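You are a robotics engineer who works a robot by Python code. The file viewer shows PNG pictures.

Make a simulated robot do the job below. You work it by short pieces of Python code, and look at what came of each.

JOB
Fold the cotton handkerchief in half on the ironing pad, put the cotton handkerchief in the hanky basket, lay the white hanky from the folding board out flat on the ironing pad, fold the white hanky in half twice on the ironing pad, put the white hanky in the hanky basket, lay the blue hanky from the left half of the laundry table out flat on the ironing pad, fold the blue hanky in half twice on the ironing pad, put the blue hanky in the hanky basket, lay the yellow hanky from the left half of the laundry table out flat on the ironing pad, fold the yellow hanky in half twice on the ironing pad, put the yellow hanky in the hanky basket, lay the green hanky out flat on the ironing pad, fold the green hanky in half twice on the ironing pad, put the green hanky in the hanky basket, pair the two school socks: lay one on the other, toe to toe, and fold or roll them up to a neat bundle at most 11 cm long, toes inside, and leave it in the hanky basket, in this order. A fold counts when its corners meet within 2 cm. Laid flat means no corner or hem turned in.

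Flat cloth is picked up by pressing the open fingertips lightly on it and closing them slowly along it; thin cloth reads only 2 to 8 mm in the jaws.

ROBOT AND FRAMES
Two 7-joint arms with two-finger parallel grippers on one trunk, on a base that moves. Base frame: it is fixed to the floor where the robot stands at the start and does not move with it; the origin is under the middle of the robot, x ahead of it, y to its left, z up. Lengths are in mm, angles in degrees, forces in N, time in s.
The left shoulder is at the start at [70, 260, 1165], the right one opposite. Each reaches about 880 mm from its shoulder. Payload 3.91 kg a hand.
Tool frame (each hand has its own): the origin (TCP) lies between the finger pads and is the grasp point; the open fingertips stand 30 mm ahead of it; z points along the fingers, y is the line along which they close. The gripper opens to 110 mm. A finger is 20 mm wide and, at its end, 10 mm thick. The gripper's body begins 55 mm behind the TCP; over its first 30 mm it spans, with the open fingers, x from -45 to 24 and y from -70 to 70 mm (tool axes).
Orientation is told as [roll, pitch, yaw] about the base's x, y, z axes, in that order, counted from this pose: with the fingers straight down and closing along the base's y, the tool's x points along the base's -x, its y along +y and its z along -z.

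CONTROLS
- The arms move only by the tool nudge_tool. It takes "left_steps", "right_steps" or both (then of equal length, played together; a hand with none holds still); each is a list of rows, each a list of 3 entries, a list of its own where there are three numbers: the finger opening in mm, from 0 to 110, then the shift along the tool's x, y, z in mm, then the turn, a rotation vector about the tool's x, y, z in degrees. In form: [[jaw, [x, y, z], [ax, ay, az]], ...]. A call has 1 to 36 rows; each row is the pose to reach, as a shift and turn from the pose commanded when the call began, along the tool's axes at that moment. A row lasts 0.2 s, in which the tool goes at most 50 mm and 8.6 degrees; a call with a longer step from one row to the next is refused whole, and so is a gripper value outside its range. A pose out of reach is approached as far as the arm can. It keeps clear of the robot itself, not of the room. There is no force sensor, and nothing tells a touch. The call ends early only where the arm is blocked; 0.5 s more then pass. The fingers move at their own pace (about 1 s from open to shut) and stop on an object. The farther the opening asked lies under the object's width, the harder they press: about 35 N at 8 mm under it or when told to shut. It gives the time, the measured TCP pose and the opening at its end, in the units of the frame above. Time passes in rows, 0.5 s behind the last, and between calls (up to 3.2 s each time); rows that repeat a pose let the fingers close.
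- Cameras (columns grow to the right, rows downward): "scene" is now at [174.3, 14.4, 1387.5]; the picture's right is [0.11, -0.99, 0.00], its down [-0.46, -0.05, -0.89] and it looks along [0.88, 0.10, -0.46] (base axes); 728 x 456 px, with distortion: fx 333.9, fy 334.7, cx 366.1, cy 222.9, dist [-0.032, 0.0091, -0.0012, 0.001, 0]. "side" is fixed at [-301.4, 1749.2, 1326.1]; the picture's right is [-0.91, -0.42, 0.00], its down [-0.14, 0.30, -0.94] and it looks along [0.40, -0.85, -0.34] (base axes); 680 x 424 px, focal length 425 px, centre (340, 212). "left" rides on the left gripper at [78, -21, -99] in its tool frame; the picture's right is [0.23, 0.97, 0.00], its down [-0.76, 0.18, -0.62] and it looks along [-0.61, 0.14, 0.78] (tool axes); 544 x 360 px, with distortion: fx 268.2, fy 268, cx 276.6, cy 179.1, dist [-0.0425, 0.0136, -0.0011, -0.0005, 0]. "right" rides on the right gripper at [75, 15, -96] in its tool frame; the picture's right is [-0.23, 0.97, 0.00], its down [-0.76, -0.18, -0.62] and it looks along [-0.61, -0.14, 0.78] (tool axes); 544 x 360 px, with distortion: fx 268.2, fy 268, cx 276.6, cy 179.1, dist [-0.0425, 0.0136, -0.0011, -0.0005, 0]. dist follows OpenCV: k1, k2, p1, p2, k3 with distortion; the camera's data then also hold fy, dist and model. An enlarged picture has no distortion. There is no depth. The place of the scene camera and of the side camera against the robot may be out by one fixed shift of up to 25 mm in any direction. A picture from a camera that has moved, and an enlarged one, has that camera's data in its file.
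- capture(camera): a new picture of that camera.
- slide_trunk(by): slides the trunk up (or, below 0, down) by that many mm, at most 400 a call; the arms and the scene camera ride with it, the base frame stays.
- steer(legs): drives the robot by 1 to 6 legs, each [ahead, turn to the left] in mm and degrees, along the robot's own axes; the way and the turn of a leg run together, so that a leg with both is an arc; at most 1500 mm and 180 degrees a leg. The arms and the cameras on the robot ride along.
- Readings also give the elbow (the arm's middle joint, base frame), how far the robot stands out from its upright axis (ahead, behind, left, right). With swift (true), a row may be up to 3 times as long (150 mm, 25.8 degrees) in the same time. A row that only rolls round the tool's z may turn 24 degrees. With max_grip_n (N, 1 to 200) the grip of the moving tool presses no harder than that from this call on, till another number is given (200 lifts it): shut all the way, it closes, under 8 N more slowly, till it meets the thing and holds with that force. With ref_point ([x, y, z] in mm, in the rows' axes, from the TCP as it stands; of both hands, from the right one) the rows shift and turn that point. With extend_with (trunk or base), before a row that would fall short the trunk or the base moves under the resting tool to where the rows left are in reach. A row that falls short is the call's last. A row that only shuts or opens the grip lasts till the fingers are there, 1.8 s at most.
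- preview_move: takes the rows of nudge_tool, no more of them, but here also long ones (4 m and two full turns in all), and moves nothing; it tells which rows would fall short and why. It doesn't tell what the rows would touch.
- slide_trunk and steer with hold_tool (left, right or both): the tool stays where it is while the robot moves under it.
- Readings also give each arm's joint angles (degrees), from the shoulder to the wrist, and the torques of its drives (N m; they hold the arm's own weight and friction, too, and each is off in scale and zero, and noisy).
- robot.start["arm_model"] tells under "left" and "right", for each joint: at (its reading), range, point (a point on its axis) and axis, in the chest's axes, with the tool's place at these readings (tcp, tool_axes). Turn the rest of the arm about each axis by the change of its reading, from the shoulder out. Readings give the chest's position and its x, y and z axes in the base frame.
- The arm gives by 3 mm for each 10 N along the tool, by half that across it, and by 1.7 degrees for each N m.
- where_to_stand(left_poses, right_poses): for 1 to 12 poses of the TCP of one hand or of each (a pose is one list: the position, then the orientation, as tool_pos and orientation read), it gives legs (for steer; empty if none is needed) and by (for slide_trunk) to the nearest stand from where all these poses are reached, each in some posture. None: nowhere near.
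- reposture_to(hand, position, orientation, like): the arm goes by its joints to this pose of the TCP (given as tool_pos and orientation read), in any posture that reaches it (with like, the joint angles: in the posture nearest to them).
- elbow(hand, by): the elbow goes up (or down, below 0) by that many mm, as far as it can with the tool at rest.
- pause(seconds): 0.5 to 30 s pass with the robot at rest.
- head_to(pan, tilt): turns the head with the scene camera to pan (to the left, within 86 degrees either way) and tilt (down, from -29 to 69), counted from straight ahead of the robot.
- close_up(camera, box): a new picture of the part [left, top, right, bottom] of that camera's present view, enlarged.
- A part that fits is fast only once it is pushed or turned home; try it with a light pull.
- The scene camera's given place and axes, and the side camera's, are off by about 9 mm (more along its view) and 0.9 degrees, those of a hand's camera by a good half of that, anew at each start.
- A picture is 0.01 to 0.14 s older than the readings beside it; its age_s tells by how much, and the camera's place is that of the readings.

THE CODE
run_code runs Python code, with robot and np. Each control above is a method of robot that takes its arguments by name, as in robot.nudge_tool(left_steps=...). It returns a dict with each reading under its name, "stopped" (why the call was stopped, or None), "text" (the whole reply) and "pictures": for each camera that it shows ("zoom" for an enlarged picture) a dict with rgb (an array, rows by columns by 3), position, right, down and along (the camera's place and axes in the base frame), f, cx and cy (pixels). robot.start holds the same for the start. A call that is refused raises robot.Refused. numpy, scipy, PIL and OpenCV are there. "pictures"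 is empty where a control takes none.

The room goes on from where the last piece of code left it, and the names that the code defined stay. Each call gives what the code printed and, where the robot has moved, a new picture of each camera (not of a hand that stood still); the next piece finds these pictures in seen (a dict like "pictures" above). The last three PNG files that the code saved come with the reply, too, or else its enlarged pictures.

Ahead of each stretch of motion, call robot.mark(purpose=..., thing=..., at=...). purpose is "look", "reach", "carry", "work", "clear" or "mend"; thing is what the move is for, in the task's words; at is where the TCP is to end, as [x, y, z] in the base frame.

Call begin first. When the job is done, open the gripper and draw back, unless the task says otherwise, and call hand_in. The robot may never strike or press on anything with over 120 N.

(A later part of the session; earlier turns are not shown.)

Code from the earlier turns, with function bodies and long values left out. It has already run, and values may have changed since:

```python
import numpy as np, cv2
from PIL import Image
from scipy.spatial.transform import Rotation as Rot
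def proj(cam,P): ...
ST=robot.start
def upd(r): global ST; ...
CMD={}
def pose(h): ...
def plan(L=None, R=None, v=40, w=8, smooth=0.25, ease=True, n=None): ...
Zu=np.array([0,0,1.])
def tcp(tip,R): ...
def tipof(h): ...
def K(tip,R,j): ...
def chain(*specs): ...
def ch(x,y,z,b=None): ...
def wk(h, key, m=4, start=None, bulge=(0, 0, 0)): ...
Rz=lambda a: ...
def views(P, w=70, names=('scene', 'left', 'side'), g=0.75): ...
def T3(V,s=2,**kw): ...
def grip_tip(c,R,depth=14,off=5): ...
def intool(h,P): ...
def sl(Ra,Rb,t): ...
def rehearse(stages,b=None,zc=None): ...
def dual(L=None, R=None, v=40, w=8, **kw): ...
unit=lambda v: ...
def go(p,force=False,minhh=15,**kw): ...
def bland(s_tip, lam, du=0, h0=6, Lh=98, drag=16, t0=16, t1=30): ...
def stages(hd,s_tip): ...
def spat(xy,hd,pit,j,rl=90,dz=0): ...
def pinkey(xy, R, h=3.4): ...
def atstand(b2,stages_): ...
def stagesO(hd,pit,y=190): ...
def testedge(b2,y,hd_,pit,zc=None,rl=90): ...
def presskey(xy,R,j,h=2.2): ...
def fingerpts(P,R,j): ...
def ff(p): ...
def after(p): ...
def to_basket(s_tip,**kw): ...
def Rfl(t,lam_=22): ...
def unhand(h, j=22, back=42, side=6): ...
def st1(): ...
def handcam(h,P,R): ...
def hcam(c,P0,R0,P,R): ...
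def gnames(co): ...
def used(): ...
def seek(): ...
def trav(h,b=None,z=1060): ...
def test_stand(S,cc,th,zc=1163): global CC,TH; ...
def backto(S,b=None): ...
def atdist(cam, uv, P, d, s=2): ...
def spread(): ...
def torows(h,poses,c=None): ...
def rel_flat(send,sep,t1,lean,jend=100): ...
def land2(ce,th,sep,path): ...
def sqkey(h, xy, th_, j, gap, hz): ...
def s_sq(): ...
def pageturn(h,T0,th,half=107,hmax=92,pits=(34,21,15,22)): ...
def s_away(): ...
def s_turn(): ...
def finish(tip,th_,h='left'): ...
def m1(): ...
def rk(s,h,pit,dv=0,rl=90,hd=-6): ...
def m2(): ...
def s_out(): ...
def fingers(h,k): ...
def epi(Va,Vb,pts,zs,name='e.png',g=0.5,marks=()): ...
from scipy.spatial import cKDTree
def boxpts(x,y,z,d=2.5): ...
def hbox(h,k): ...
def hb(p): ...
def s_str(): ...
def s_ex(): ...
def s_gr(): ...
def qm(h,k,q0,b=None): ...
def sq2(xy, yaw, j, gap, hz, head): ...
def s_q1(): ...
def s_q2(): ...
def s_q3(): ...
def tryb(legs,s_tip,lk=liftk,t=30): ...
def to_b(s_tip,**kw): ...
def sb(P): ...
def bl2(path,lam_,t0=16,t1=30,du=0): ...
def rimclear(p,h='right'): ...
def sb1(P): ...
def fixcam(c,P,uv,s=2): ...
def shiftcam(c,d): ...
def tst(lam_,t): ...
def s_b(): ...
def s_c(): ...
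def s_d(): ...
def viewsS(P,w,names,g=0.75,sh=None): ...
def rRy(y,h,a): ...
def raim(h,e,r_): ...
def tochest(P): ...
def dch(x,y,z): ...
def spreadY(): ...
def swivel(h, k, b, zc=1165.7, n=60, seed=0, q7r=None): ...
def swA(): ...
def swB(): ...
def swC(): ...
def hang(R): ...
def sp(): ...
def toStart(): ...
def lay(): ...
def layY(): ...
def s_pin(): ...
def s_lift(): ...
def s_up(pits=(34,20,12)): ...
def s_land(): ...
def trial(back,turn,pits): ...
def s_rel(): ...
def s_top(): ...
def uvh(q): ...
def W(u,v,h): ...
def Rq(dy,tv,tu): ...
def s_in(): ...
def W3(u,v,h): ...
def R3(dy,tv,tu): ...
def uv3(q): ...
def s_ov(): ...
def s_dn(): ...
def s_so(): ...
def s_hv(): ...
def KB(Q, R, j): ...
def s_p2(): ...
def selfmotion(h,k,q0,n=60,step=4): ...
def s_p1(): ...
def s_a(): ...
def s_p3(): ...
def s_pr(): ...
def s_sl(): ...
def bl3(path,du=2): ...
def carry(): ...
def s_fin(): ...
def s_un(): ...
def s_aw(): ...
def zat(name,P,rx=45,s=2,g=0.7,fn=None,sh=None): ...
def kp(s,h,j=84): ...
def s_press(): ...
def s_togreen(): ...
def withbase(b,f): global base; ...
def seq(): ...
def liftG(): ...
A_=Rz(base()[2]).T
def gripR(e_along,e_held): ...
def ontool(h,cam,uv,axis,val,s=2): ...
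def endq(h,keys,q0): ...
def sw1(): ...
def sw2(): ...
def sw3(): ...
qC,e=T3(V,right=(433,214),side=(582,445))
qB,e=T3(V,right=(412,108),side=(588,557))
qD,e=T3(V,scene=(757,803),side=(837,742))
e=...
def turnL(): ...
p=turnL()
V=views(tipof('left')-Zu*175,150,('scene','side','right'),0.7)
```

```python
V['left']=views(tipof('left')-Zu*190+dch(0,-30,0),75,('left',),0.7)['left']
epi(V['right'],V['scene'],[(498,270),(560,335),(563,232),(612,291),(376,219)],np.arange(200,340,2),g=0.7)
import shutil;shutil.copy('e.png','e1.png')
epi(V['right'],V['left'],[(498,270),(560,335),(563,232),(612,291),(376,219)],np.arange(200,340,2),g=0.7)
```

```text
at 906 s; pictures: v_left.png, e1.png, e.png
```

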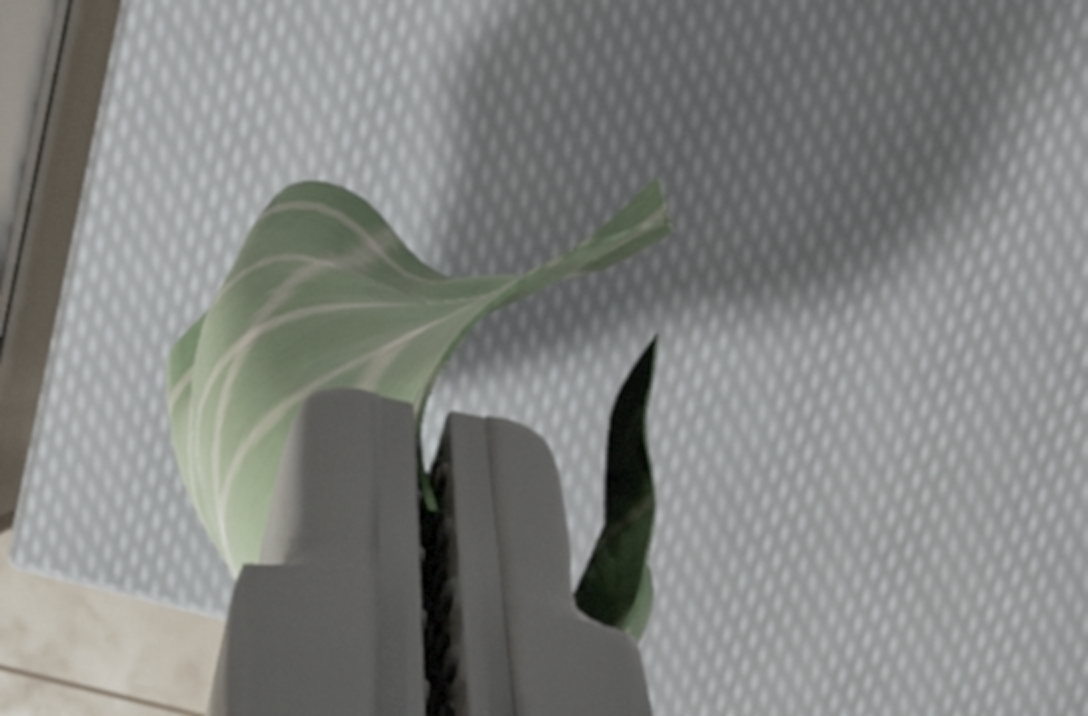

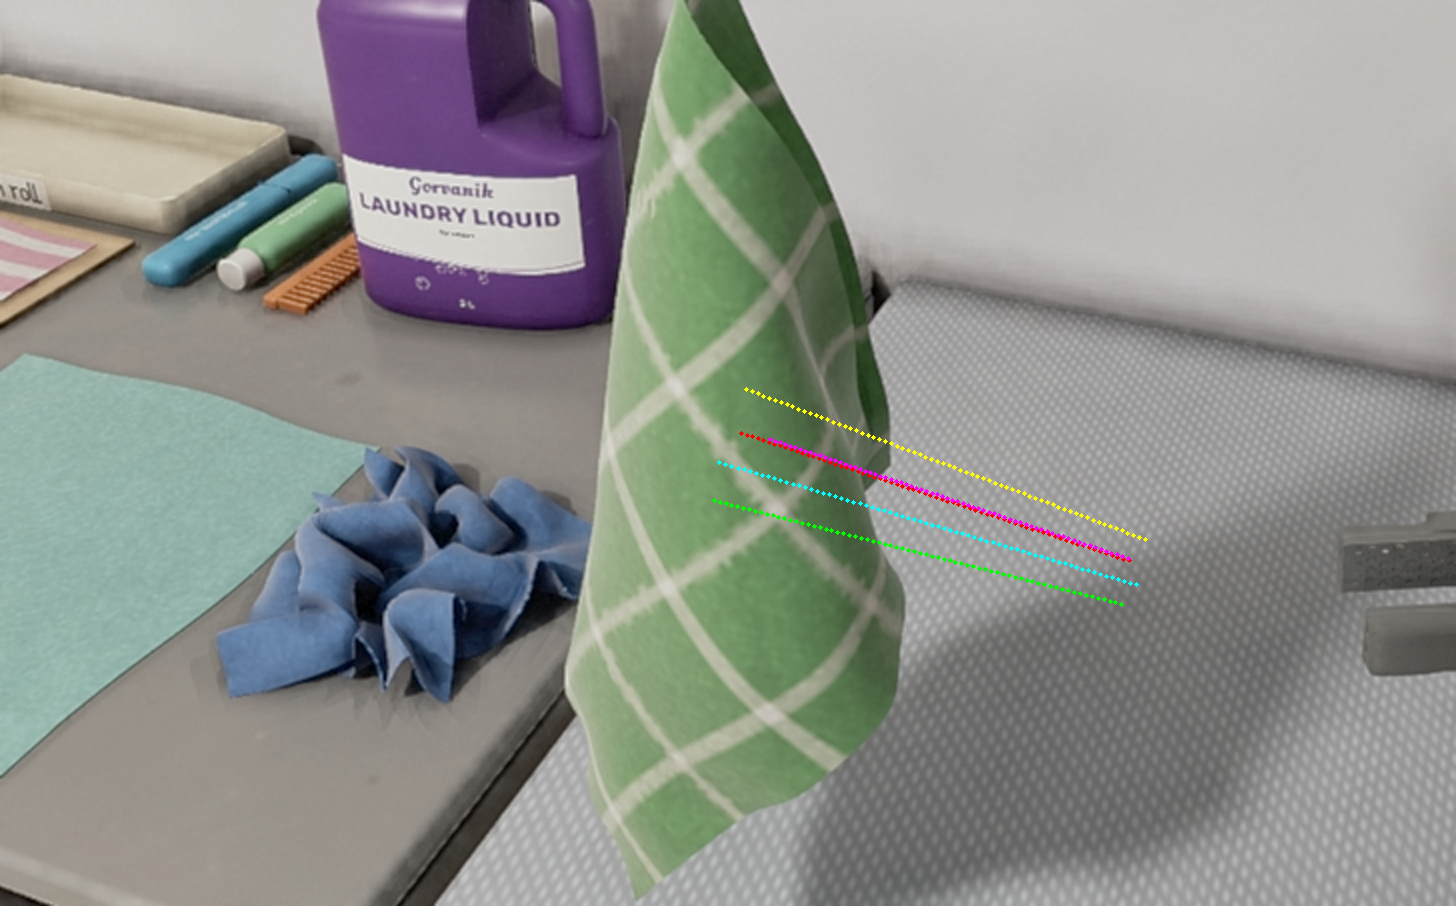

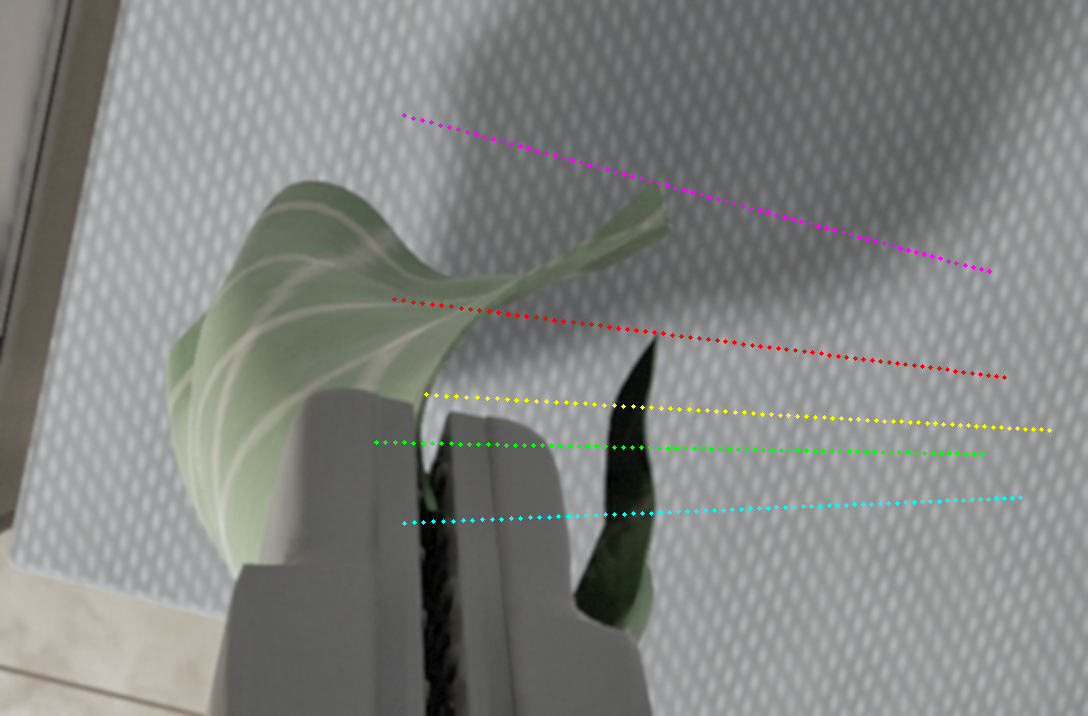

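```python
pts={}
for nm,kw in (('C',dict(right=(498,270),left=(657,335))),('hem1',dict(right=(560,335),left=(647,406))),('low',dict(right=(563,232),left=(608,446))),('B',dict(right=(376,219),left=(658,181)))):
    q,e=T3(V,**kw);pts[nm]=q;print(nm,tochest(q),e)
e1=unit(pts['hem1']-pts['C']);e2=unit(pts['low']-pts['C'])
def hel(v): v=A_@v;return np.degrees(np.arctan2(v[1],v[0])).round(),np.degrees(np.arcsin(v[2])).round()
print('hem1',hel(e1),'low',hel(e2),np.degrees(np.arccos(e1@e2)))
tL=tipof('left');RL_=CMD['left'][1]
for dps,hd_,an,tp_ in((-75,-70,30,(600,20,1240)),(-80,-70,36,(600,10,1250)),(-70,-65,30,(610,30,1250))):
    Rh=rRy(-205+dps,hd_,an);T_=ch(*tp_);D=Rz(dps)
    Cq=T_+D@(pts['C']-tL);Rr=gripR(D@e2,D@e1);tg_=grip_tip(Cq,Rr,17,6)
    print('==',dps,hd_,an,hang(Rh),tochest(Cq),'B',tochest(T_+D@(pts['B']-tL)),'right',hel(Rr[:,2]),(A_@Rr[:,1]).round(2))
    f=lambda:dual(R=wk('right',K(tg_-Rr[:,2]*75,Rr,30)),L=[K(T_,Rh,0)],v=30,w=6)
    rehearse([('pre',f),('in',lambda:plan(R=[K(tg_,Rr,30)]))])
```

```text
C [ 613.  -40. 1035.] [0.2, 0.2]
hem1 [ 601.  -31. 1063.] [0.1, 0.1]
low [ 592.  -26. 1030.] [0.1, 0.1]
B [ 645.  -49. 1010.] [0.2, 0.2]
hem1 (np.float64(145.0), np.float64(63.0)) low (np.float64(147.0), np.float64(-11.0)) 73.30645500461516
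== -75 -70 30 (-18, 14) [ 548.    5. 1047.] B [ 547.  -28. 1022.] right (np.float64(72.0), np.float64(-11.0)) [-0.95  0.31  0.02]
pre 14 rows, hh 185
left {'wall': 739, 'back': 443, 'shelf': 227, 'top': 430, 'err': 0} end q [ 144.    9. -132.   76.  -23.   54.  -91.] elbow [ 399.  468. 1454.]
right {'wall': 102, 'back': 339, 'shelf': 307, 'top': 96, 'err': 0} end q [ 73.  50. -75. 120. -18.   1.  83.] elbow [ 705. -300. 1094.]
   left margin [23, 21, 15, 62, 33, 61, 81] err 0.5
   right margin [97, 73, 72, 24, 66, 75, 89] err 0.3
in 4 rows, hh 155
right {'wall': 176, 'back': 421, 'shelf': 318, 'top': 123, 'err': 0} end q [ 73.  38. -76. 114. -18.  -4.  81.] elbow [ 728. -229. 1078.]
   right margin [97, 61, 71, 25, 66, 111, 90] err 0.3
== -80 -70 36 (-14, 20) [ 5.470e+02 -1.000e+00  1.057e+03] B [ 543.  -34. 1032.] right (np.float64(67.0), np.float64(-11.0)) [-0.92  0.39  0.02]
pre 15 rows, hh 185
left {'wall': 739, 'back': 444, 'shelf': 227, 'top': 428, 'err': 0} end q [ 143.   12. -130.   79.  -20.   49.  -93.] elbow [ 392.  487. 1451.]
right {'wall': 102, 'back': 340, 'shelf': 307, 'top': 96, 'err': 0} end q [ 74.  51. -74. 125. -18.  -7.  86.] elbow [ 703. -307. 1097.]
   left margin [23, 21, 17, 59, 33, 66, 79] err 0.5
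   right margin [96, 74, 72, 19, 66, 75, 86] err 0.4
in 4 rows, hh 155
right {'wall': 170, 'back': 422, 'shelf': 325, 'top': 133, 'err': 0} end q [ 73.  39. -76. 118. -18. -12.  83.] elbow [ 727. -234. 1081.]
   right margin [96, 62, 71, 20, 66, 103, 87] err 0.4
== -70 -65 30 (-18, 14) [ 559.   10. 1057.] B [ 561.  -23. 1032.] right (np.float64(77.0), np.float64(-11.0)) [-0.97  0.22  0.02]
pre 13 rows, hh 185
left {'wall': 740, 'back': 443, 'shelf': 227, 'top': 431, 'err': 0} end q [ 144.    9. -133.   75.  -25.   54.  -88.] elbow [ 396.  465. 1457.]
right {'wall': 104, 'back': 338, 'shelf': 289, 'top': 96, 'err': 0} end q [ 76.  47. -75. 113. -20.  11.  82.] elbow [ 714. -285. 1102.]
   left margin [23, 21, 14, 63, 33, 61, 84] err 0.5
   right margin [94, 70, 72, 31, 64, 75, 90] err 0.2
in 4 rows, hh 155
right {'wall': 192, 'back': 410, 'shelf': 292, 'top': 133, 'err': 0} end q [ 75.  37. -77. 108. -20.   5.  80.] elbow [ 733. -216. 1089.]
   right margin [94, 60, 70, 32, 64, 106, 90] err 0.3
at 906 s; pictures: none, as the robot has not moved
```

```python
Cq=pts['C'];Rr=raim(110,-14,180)
print('y axis',(A_@Rr[:,1]).round(2))
nfar=Rr[:,1]*np.sign((A_@Rr[:,1])[0])
tg_=grip_tip(Cq,Rr,17,7)-nfar*6
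p=plan(R=[K(tg_-Rr[:,2]*90+dch(-12,0,-3),sl(CMD['right'][1],Rr,0.75),24),K(tg_-Rr[:,2]*50,Rr,22)],v=26,w=6)
rehearse([('pre',lambda:p),('in',lambda:plan(R=[K(tg_,Rr,22)]))])
hem2=np.array([pts['B']+(tL-pts['B'])*t for t in np.linspace(0,0.5,40)])
print([round(float(cKDTree(hbox('right',k)).query(hem2)[0].min())) for k in p['right']+[K(tg_-Rr[:,2]*d,Rr,22) for d in(30,20,10,0)]])
robot.mark(purpose='reach',thing='green hanky: the next corner',at=[float(x) for x in tcp(tg_,Rr).round(0)])
go(p)
V=views(Cq,50,('scene','left','right'),0.6)
print({k:(proj(V[k],np.array([Cq,pts['B']]))*2).round(0).tolist() for k in V})
```

```text
y axis [-0.94 -0.34 -0.  ]
pre 7 rows, hh 180
right {'wall': 119, 'back': 236, 'shelf': 190, 'top': 99, 'err': 0} end q [ 92.  26. -98.  58. -31.  75.  56.] elbow [ 749. -143. 1169.]
   right margin [78, 49, 49, 46, 53, 40, 103] err 0.3
in 2 rows, hh 162
right {'wall': 318, 'back': 253, 'shelf': 201, 'top': 119, 'err': 0} end q [ 89.  24. -94.  64. -31.  67.  57.] elbow [ 749. -133. 1153.]
   right margin [80, 47, 51, 59, 53, 44, 115] err 0.0
[136, 114, 93, 74, 53, 32, 24, 10, 10, 7, 1]
right {'wall': 119, 'back': 236, 'shelf': 190, 'top': 99, 'err': 0} end q [ 92.  26. -98.  58. -31.  75.  56.] elbow [ 749. -143. 1169.]
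7 rows; every row is in reach
left [ 765.6  307.8 1255.2] [-7.8, 26.9, 173.8] gap 1.7 err [-0.6  0.6  0.7] 0.1 q [147, -3, -126, 77, -53, 37, -29] tq [19.92, 7.76, 3.56, -5.78] elb [410.0, 385.0, 1468.0]
right [ 833.8  210.  1058.1] [-0.6, -76.0, 131.2] gap 21.8 err [-0.8 -0.1  1.2] 0.2 q [92, 26, -98, 59, -31, 75, 56] tq [25.34, -0.21, 7.22, -0.97] elb [749.0, -143.0, 1169.0]
t 907.8 chest [212.4, 80.9, 1163.0]
{'scene': [[732.0, 457.0], [785.0, 464.0]], 'left': [[544.0, 366.0], [545.0, 136.0]], 'right': [[546.0, 365.0], [269.0, 224.0]]}
at 909 s; pictures: scene, right, side, v_scene.png, v_left.png, v_right.png
```

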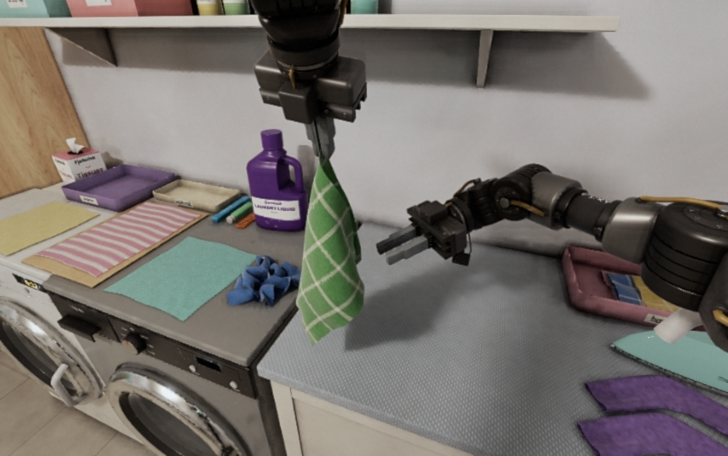

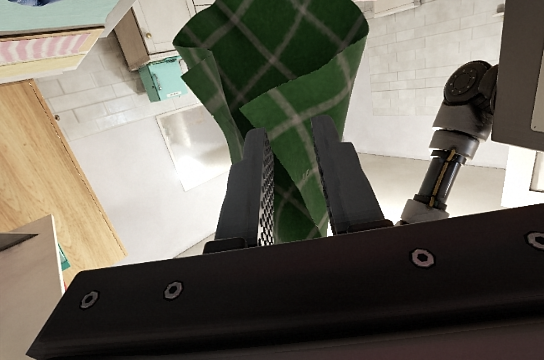

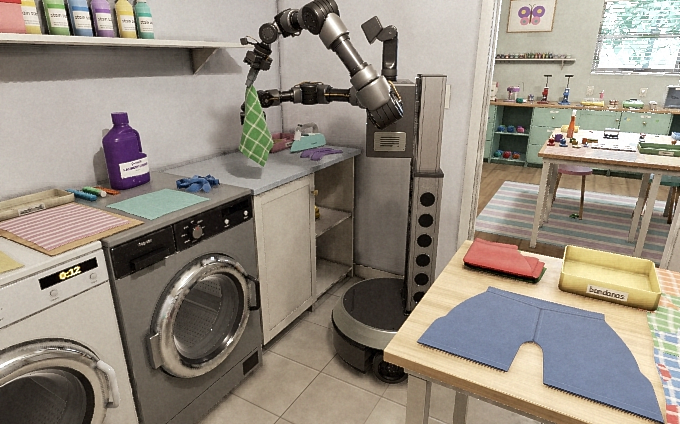

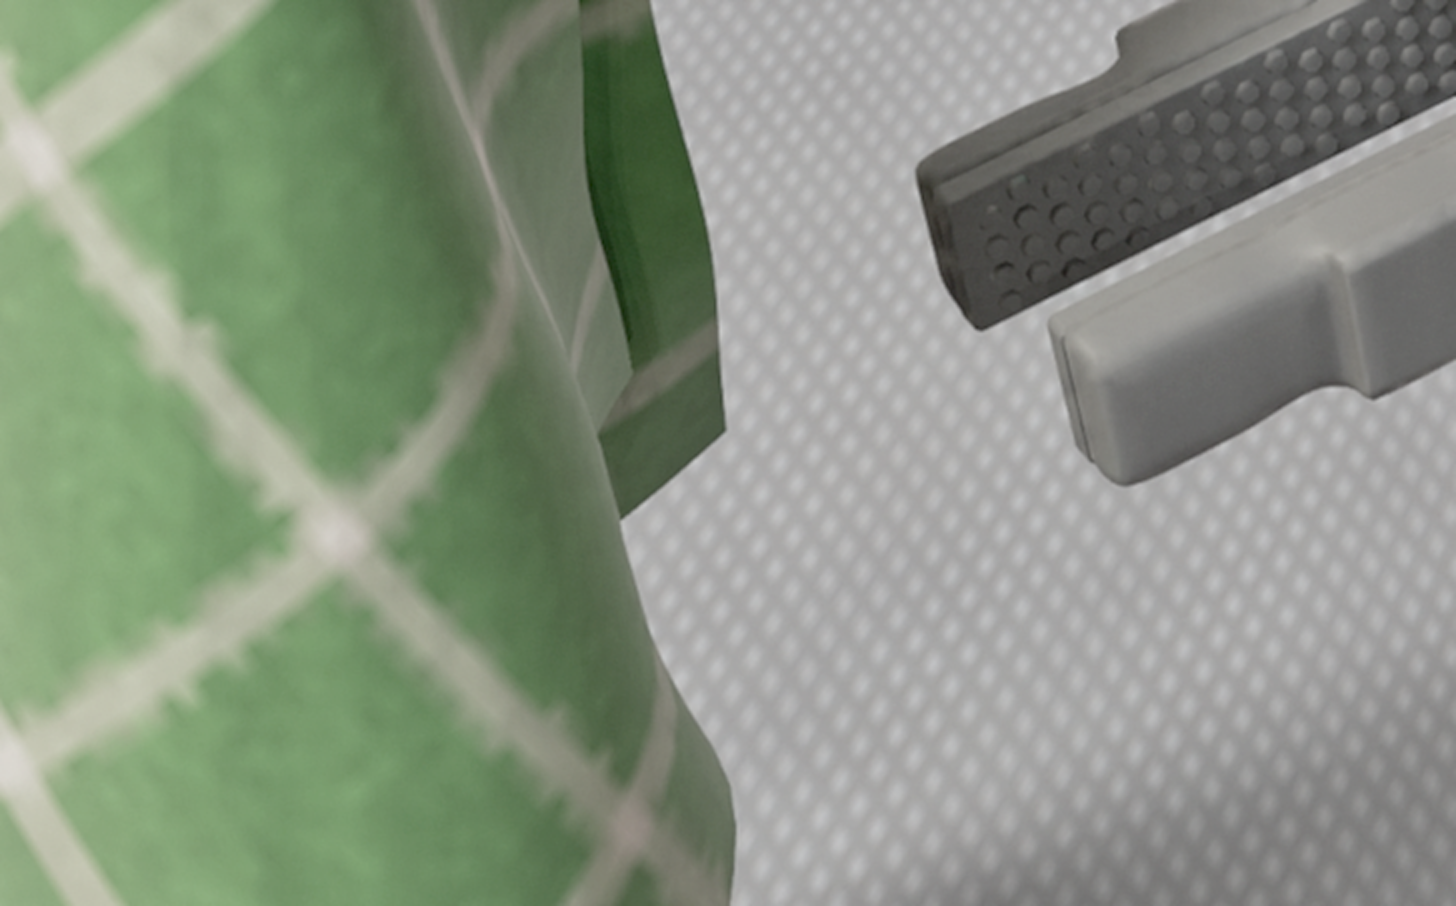

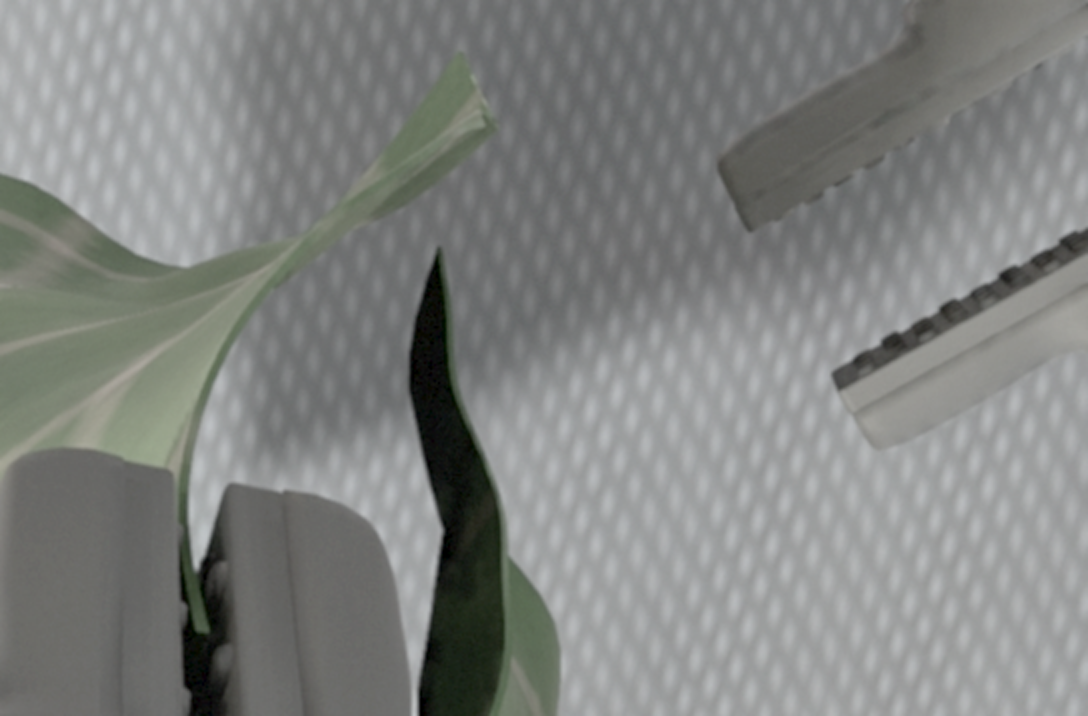

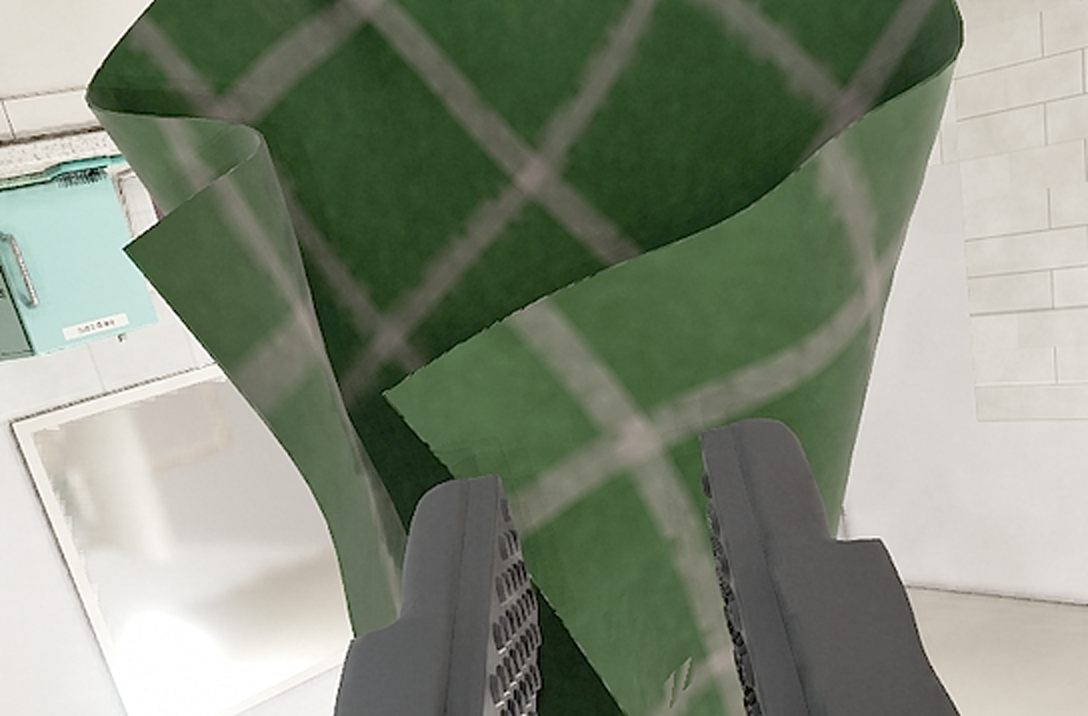

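```python
print(tochest(T3(V,right=(385,394),left=(439,247),scene=(633,372))[0]),T3(V,right=(385,394),left=(439,247),scene=(633,372))[1])
ims=[]
for i in range(6):
    z=views(Cq,50,('left',),0.6)['left'];ims.append(z['rgb'])
    if i<5: upd(robot.pause(seconds=0.5))
Image.fromarray(np.vstack([np.hstack(ims[:3]),np.hstack(ims[3:])])).save('o.png');print(ST['t'])
```

```text
[ 633.  -29. 1034.] [1.5, 1.2, 1.1]
914.3
at 914 s; pictures: scene, side, v_left.png, o.png
```

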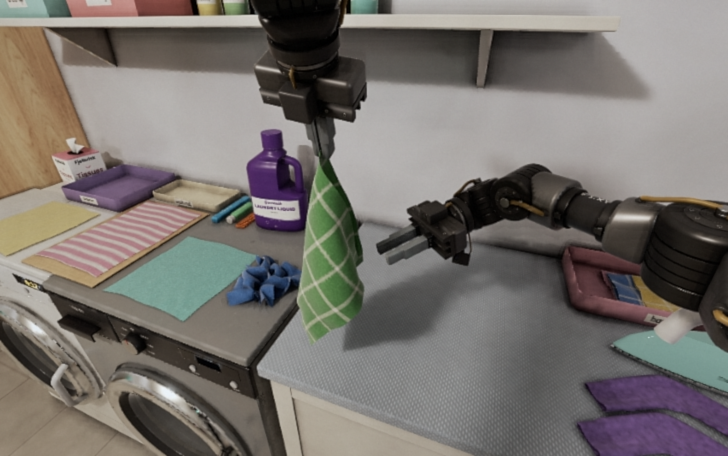

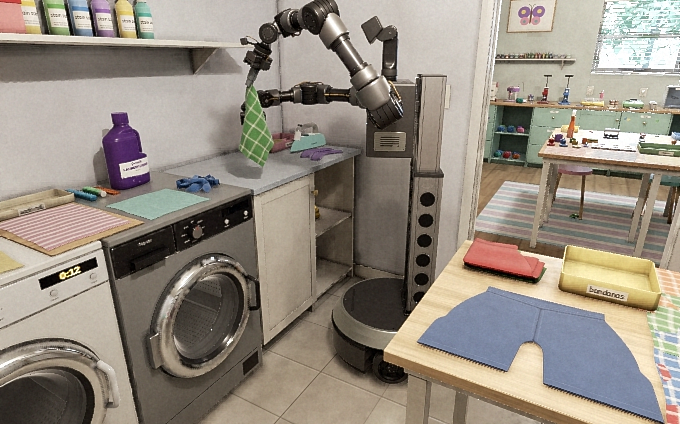

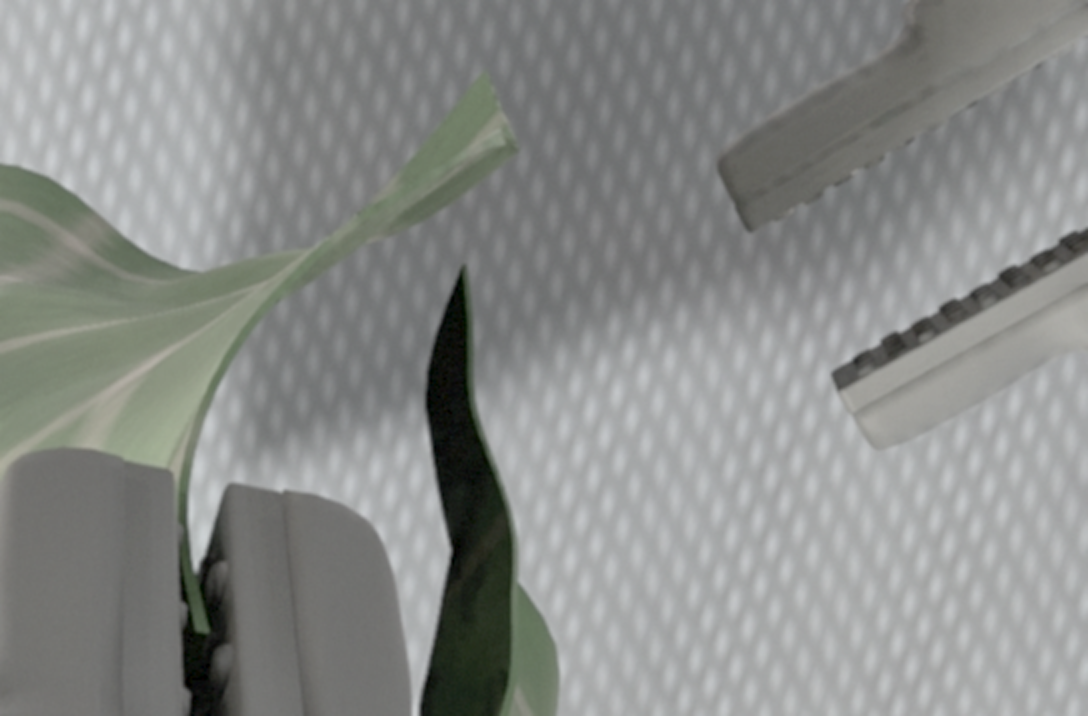

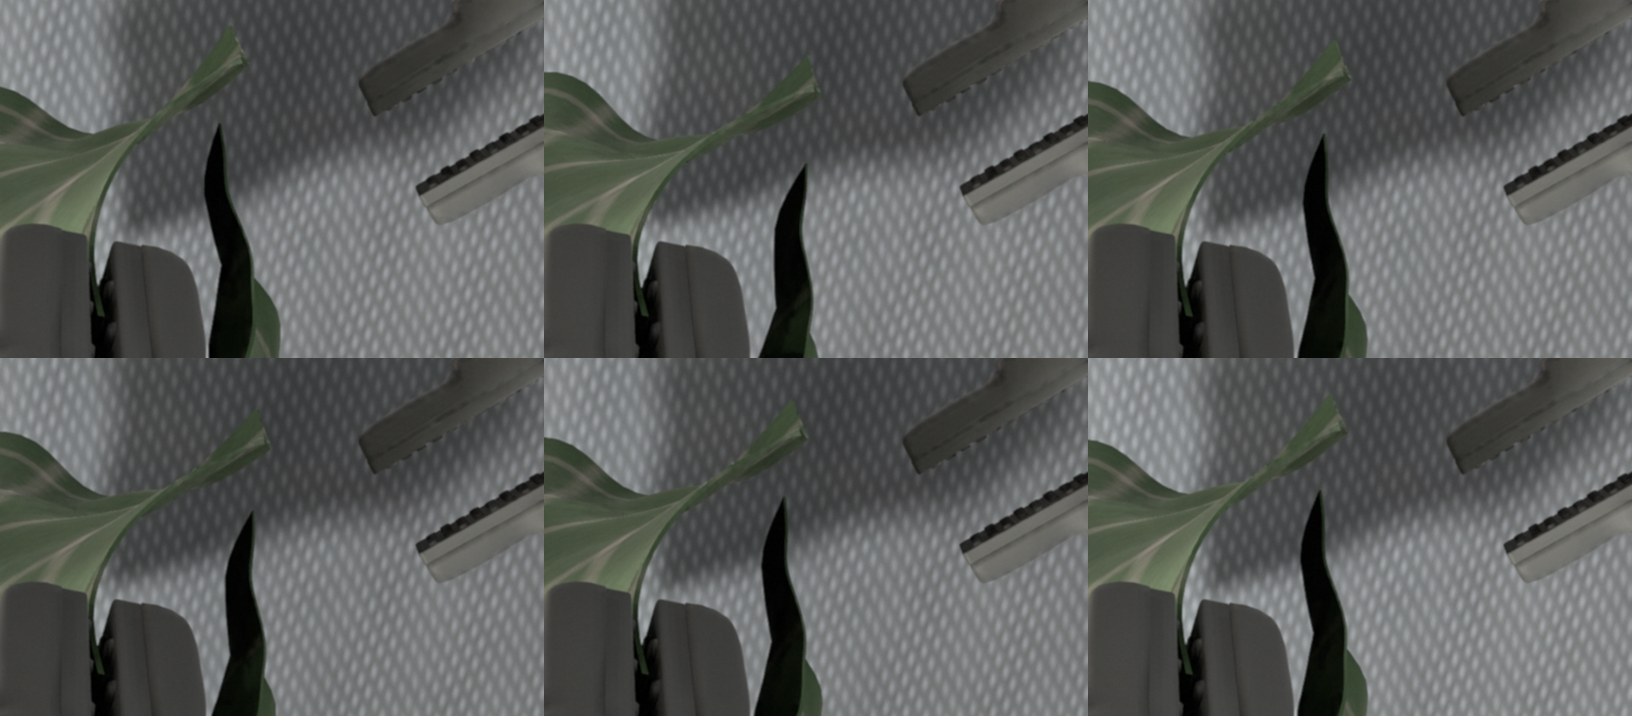

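```python
upd(robot.pause(seconds=4.0))
V=views(Cq+dch(10,5,0),45,('scene','left','right'),0.6)
```

```text
at 918 s; pictures: scene, side, v_scene.png, v_left.png, v_right.png
```

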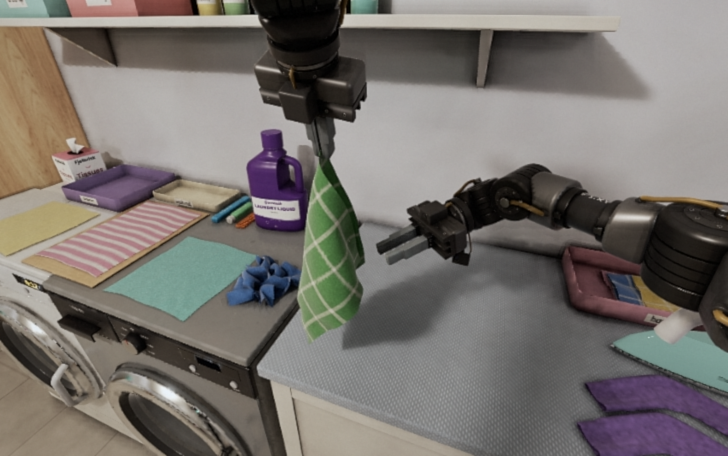

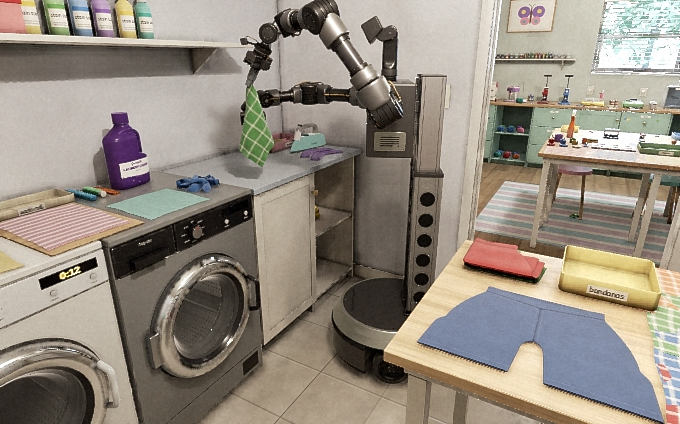

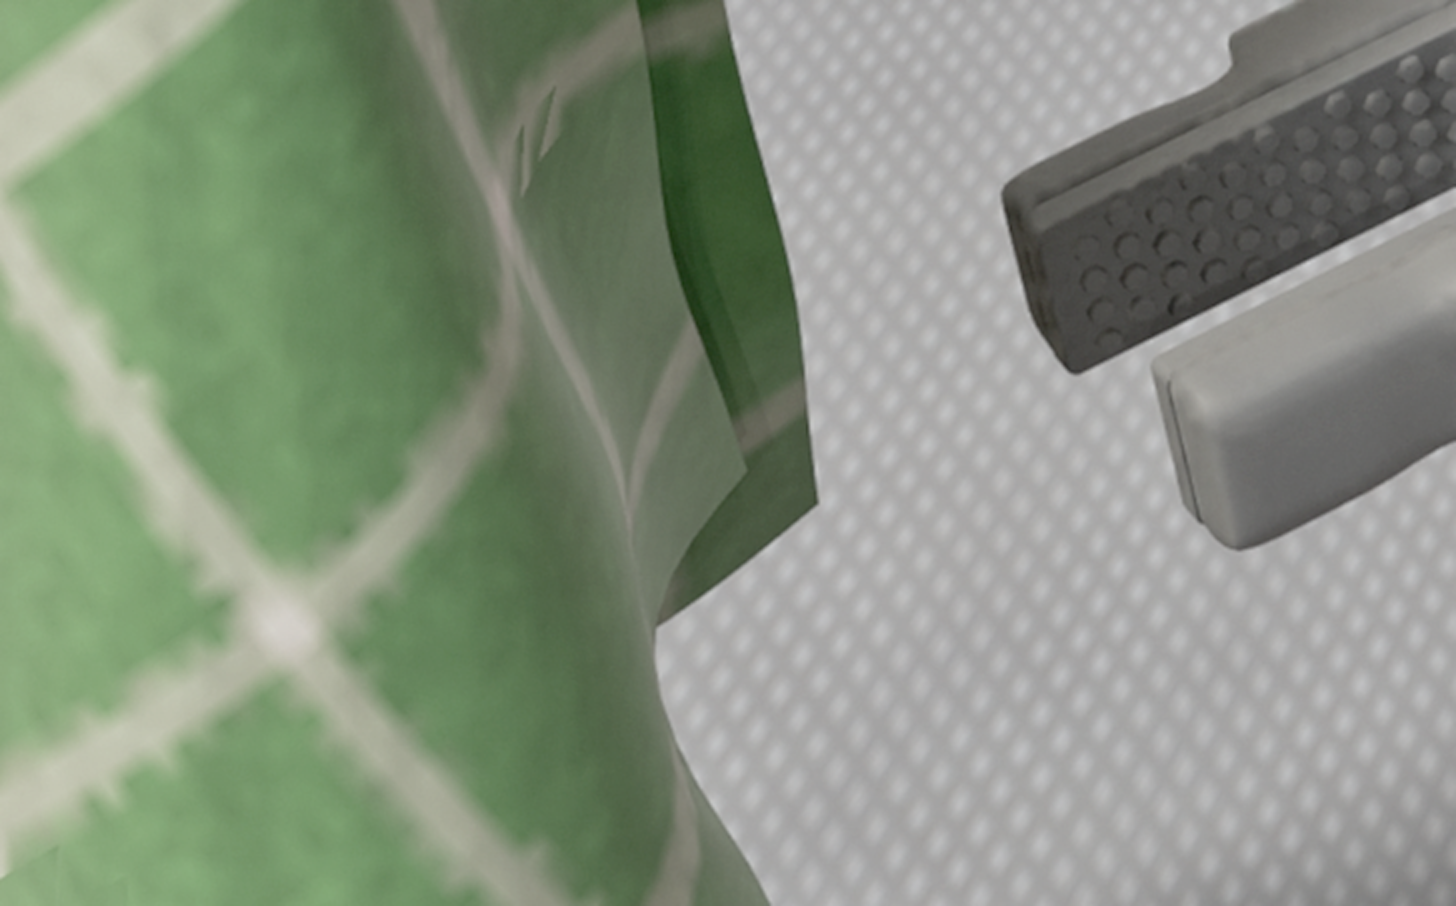

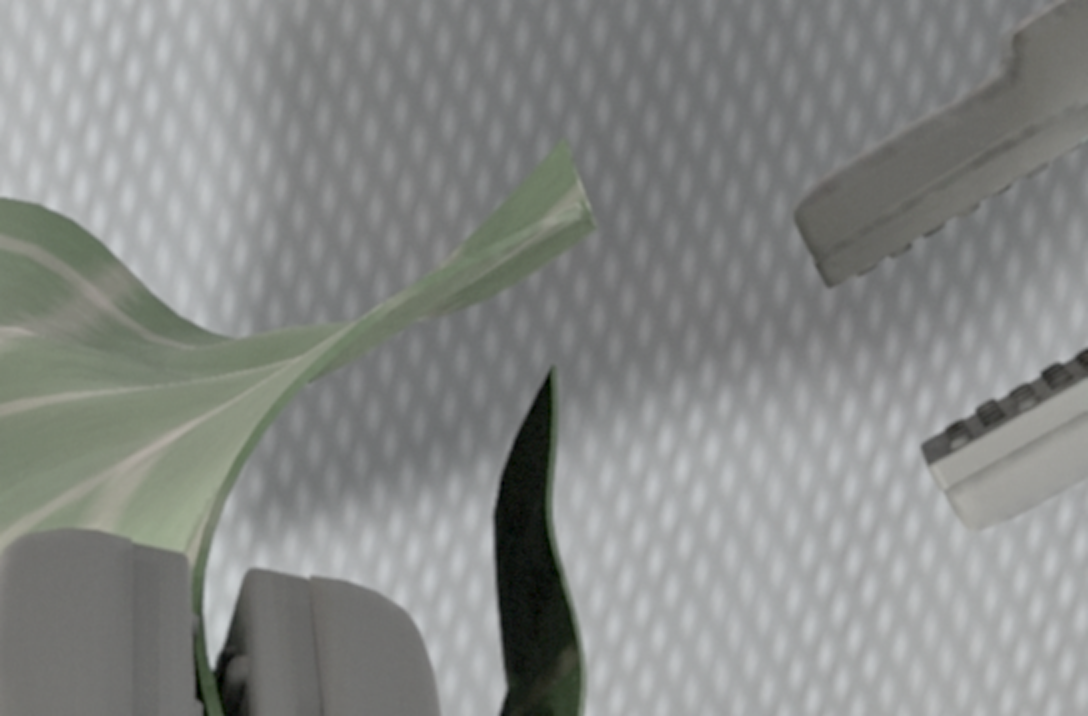

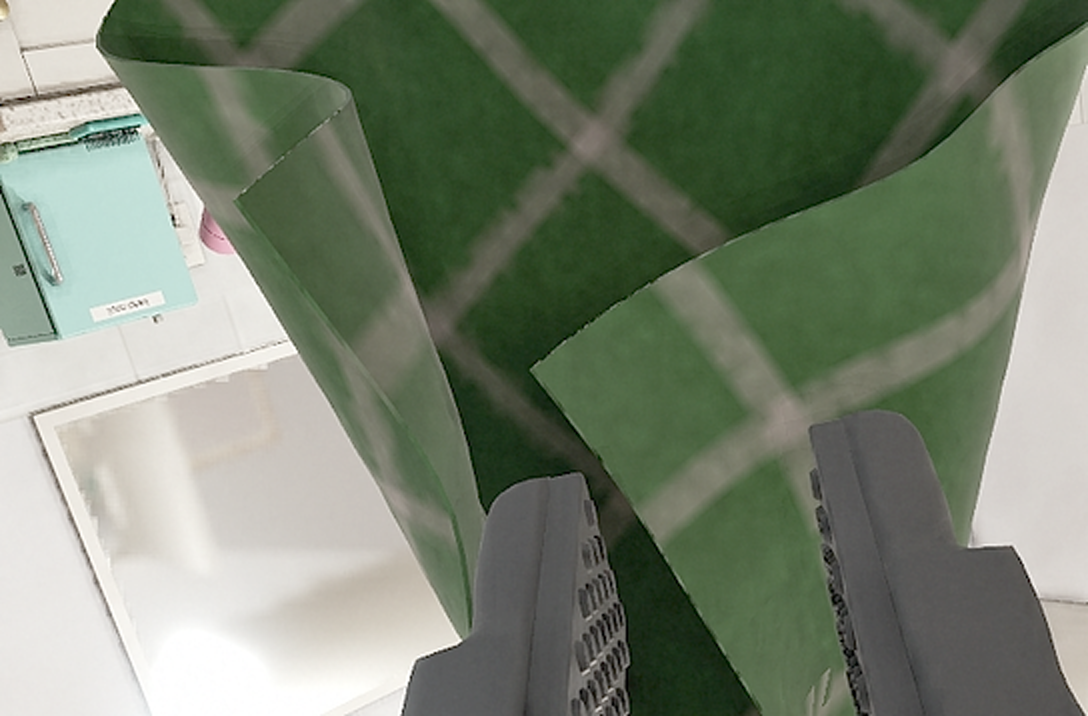

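```python
pts={}
for nm,kw in (('C',dict(right=(531,370),left=(553,367),scene=(746,470))),('hem1',dict(right=(648,520),left=(548,490),scene=(695,330))),('low',dict(right=(678,270),left=(496,510))),('cross',dict(right=(790,418),scene=(628,500))),
   ('B',dict(right=(236,200),left=(565,141),scene=(818,503))),('B hem stripe',dict(right=(375,372),left=(583,200),scene=(804,392)))):
    q,e=T3(V,**kw);pts[nm]=q;print(nm,tochest(q),intool('right',q),e)
e1=unit(pts['hem1']-pts['C']);e2=unit(pts['low']-pts['C']);print(hel(e1),hel(e2),np.degrees(np.arccos(e1@e2)))
print(intool('right',T3(V,left=(596,227),scene=(790,265))[0]))
```

```text
C [ 624.  -36. 1034.] [  9.  -18.2  63.4] [1.7, 1.1, 0.9]
hem1 [ 612.  -29. 1059.] [-17.6  -8.8  67.3] [2.1, 2.0, 0.7]
low [ 605.  -27. 1028.] [11.  -2.9 79.1] [2.4, 2.4]
cross [ 590.  -22. 1054.] [-15.9   9.5  82.3] [1.7, 1.7]
B [ 652.  -46. 1008.] [ 38.6 -41.   51.1] [1.6, 1.1, 0.7]
B hem stripe [ 643.  -43. 1029.] [ 17.4 -33.5  51.2] [1.4, 1.1, 0.4]
(np.float64(153.0), np.float64(61.0)) (np.float64(156.0), np.float64(-15.0)) 76.05770692063501
[ -1.9 -29.3  50.2]
at 918 s; pictures: none, as the robot has not moved
```

```python
Pn,Rn=pose('right');Rr=CMD['right'][1];off=CMD['right'][0]-Pn
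Ra=Rr@Rot.from_euler('z',-14,degrees=True).as_matrix()
print('hem1 in rolled frame',(Ra.T@e1).round(2))
Rb=Ra@Rot.from_euler('x',-8,degrees=True).as_matrix()@Rot.from_euler('y',5,degrees=True).as_matrix()
print('low in final frame',(Rb.T@e2).round(2),(Rb.T@e1).round(2))
def kat(R,c,j=22): return (pts['C']-R@np.array(c,float)+off,R,j)
ks=[kat(Ra,(8,-9,50)),kat(Ra,(8,-9,33)),kat(Rb,(8,-8,12))]
print([(k[1].T@(pts['B hem stripe']-k[0])).round(0).tolist() for k in ks])
p=plan(R=ks,v=10,w=5)
go(p)
V=views(pts['C'],36,('scene','left','right'),0.6)
```

```text
hem1 in rolled frame [-0.99  0.1   0.14]
low in final frame [-0.15  0.59  0.79] [-1.    0.08  0.06]
[[19.0, -21.0, 38.0], [19.0, -21.0, 21.0], [20.0, -19.0, -1.0]]
right {'wall': 317, 'back': 237, 'shelf': 192, 'top': 121, 'err': 0} end q [  95.   17. -108.   54.  -25.   78.   45.] elbow [ 744.  -87. 1188.]
8 rows; every row is in reach
left [ 765.6  307.7 1255.2] [-7.8, 26.9, 173.8] gap 1.7 err [-0.6  0.5  0.7] 0.1 q [147, -3, -126, 77, -53, 37, -29] tq [19.75, 6.66, 3.64, -5.78] elb [410.0, 385.0, 1468.0]
right [ 809.6  253.2 1043.1] [-29.8, -66.0, 169.4] gap 21.8 err [-0.4 -0.7  0.2] 0.2 q [95, 18, -108, 55, -26, 77, 45] tq [26.7, -0.45, 6.51, -2.24] elb [745.0, -89.0, 1188.0]
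t 920.3 chest [212.5, 80.8, 1163.0]
at 921 s; pictures: scene, right, side, v_scene.png, v_left.png, v_right.png
```

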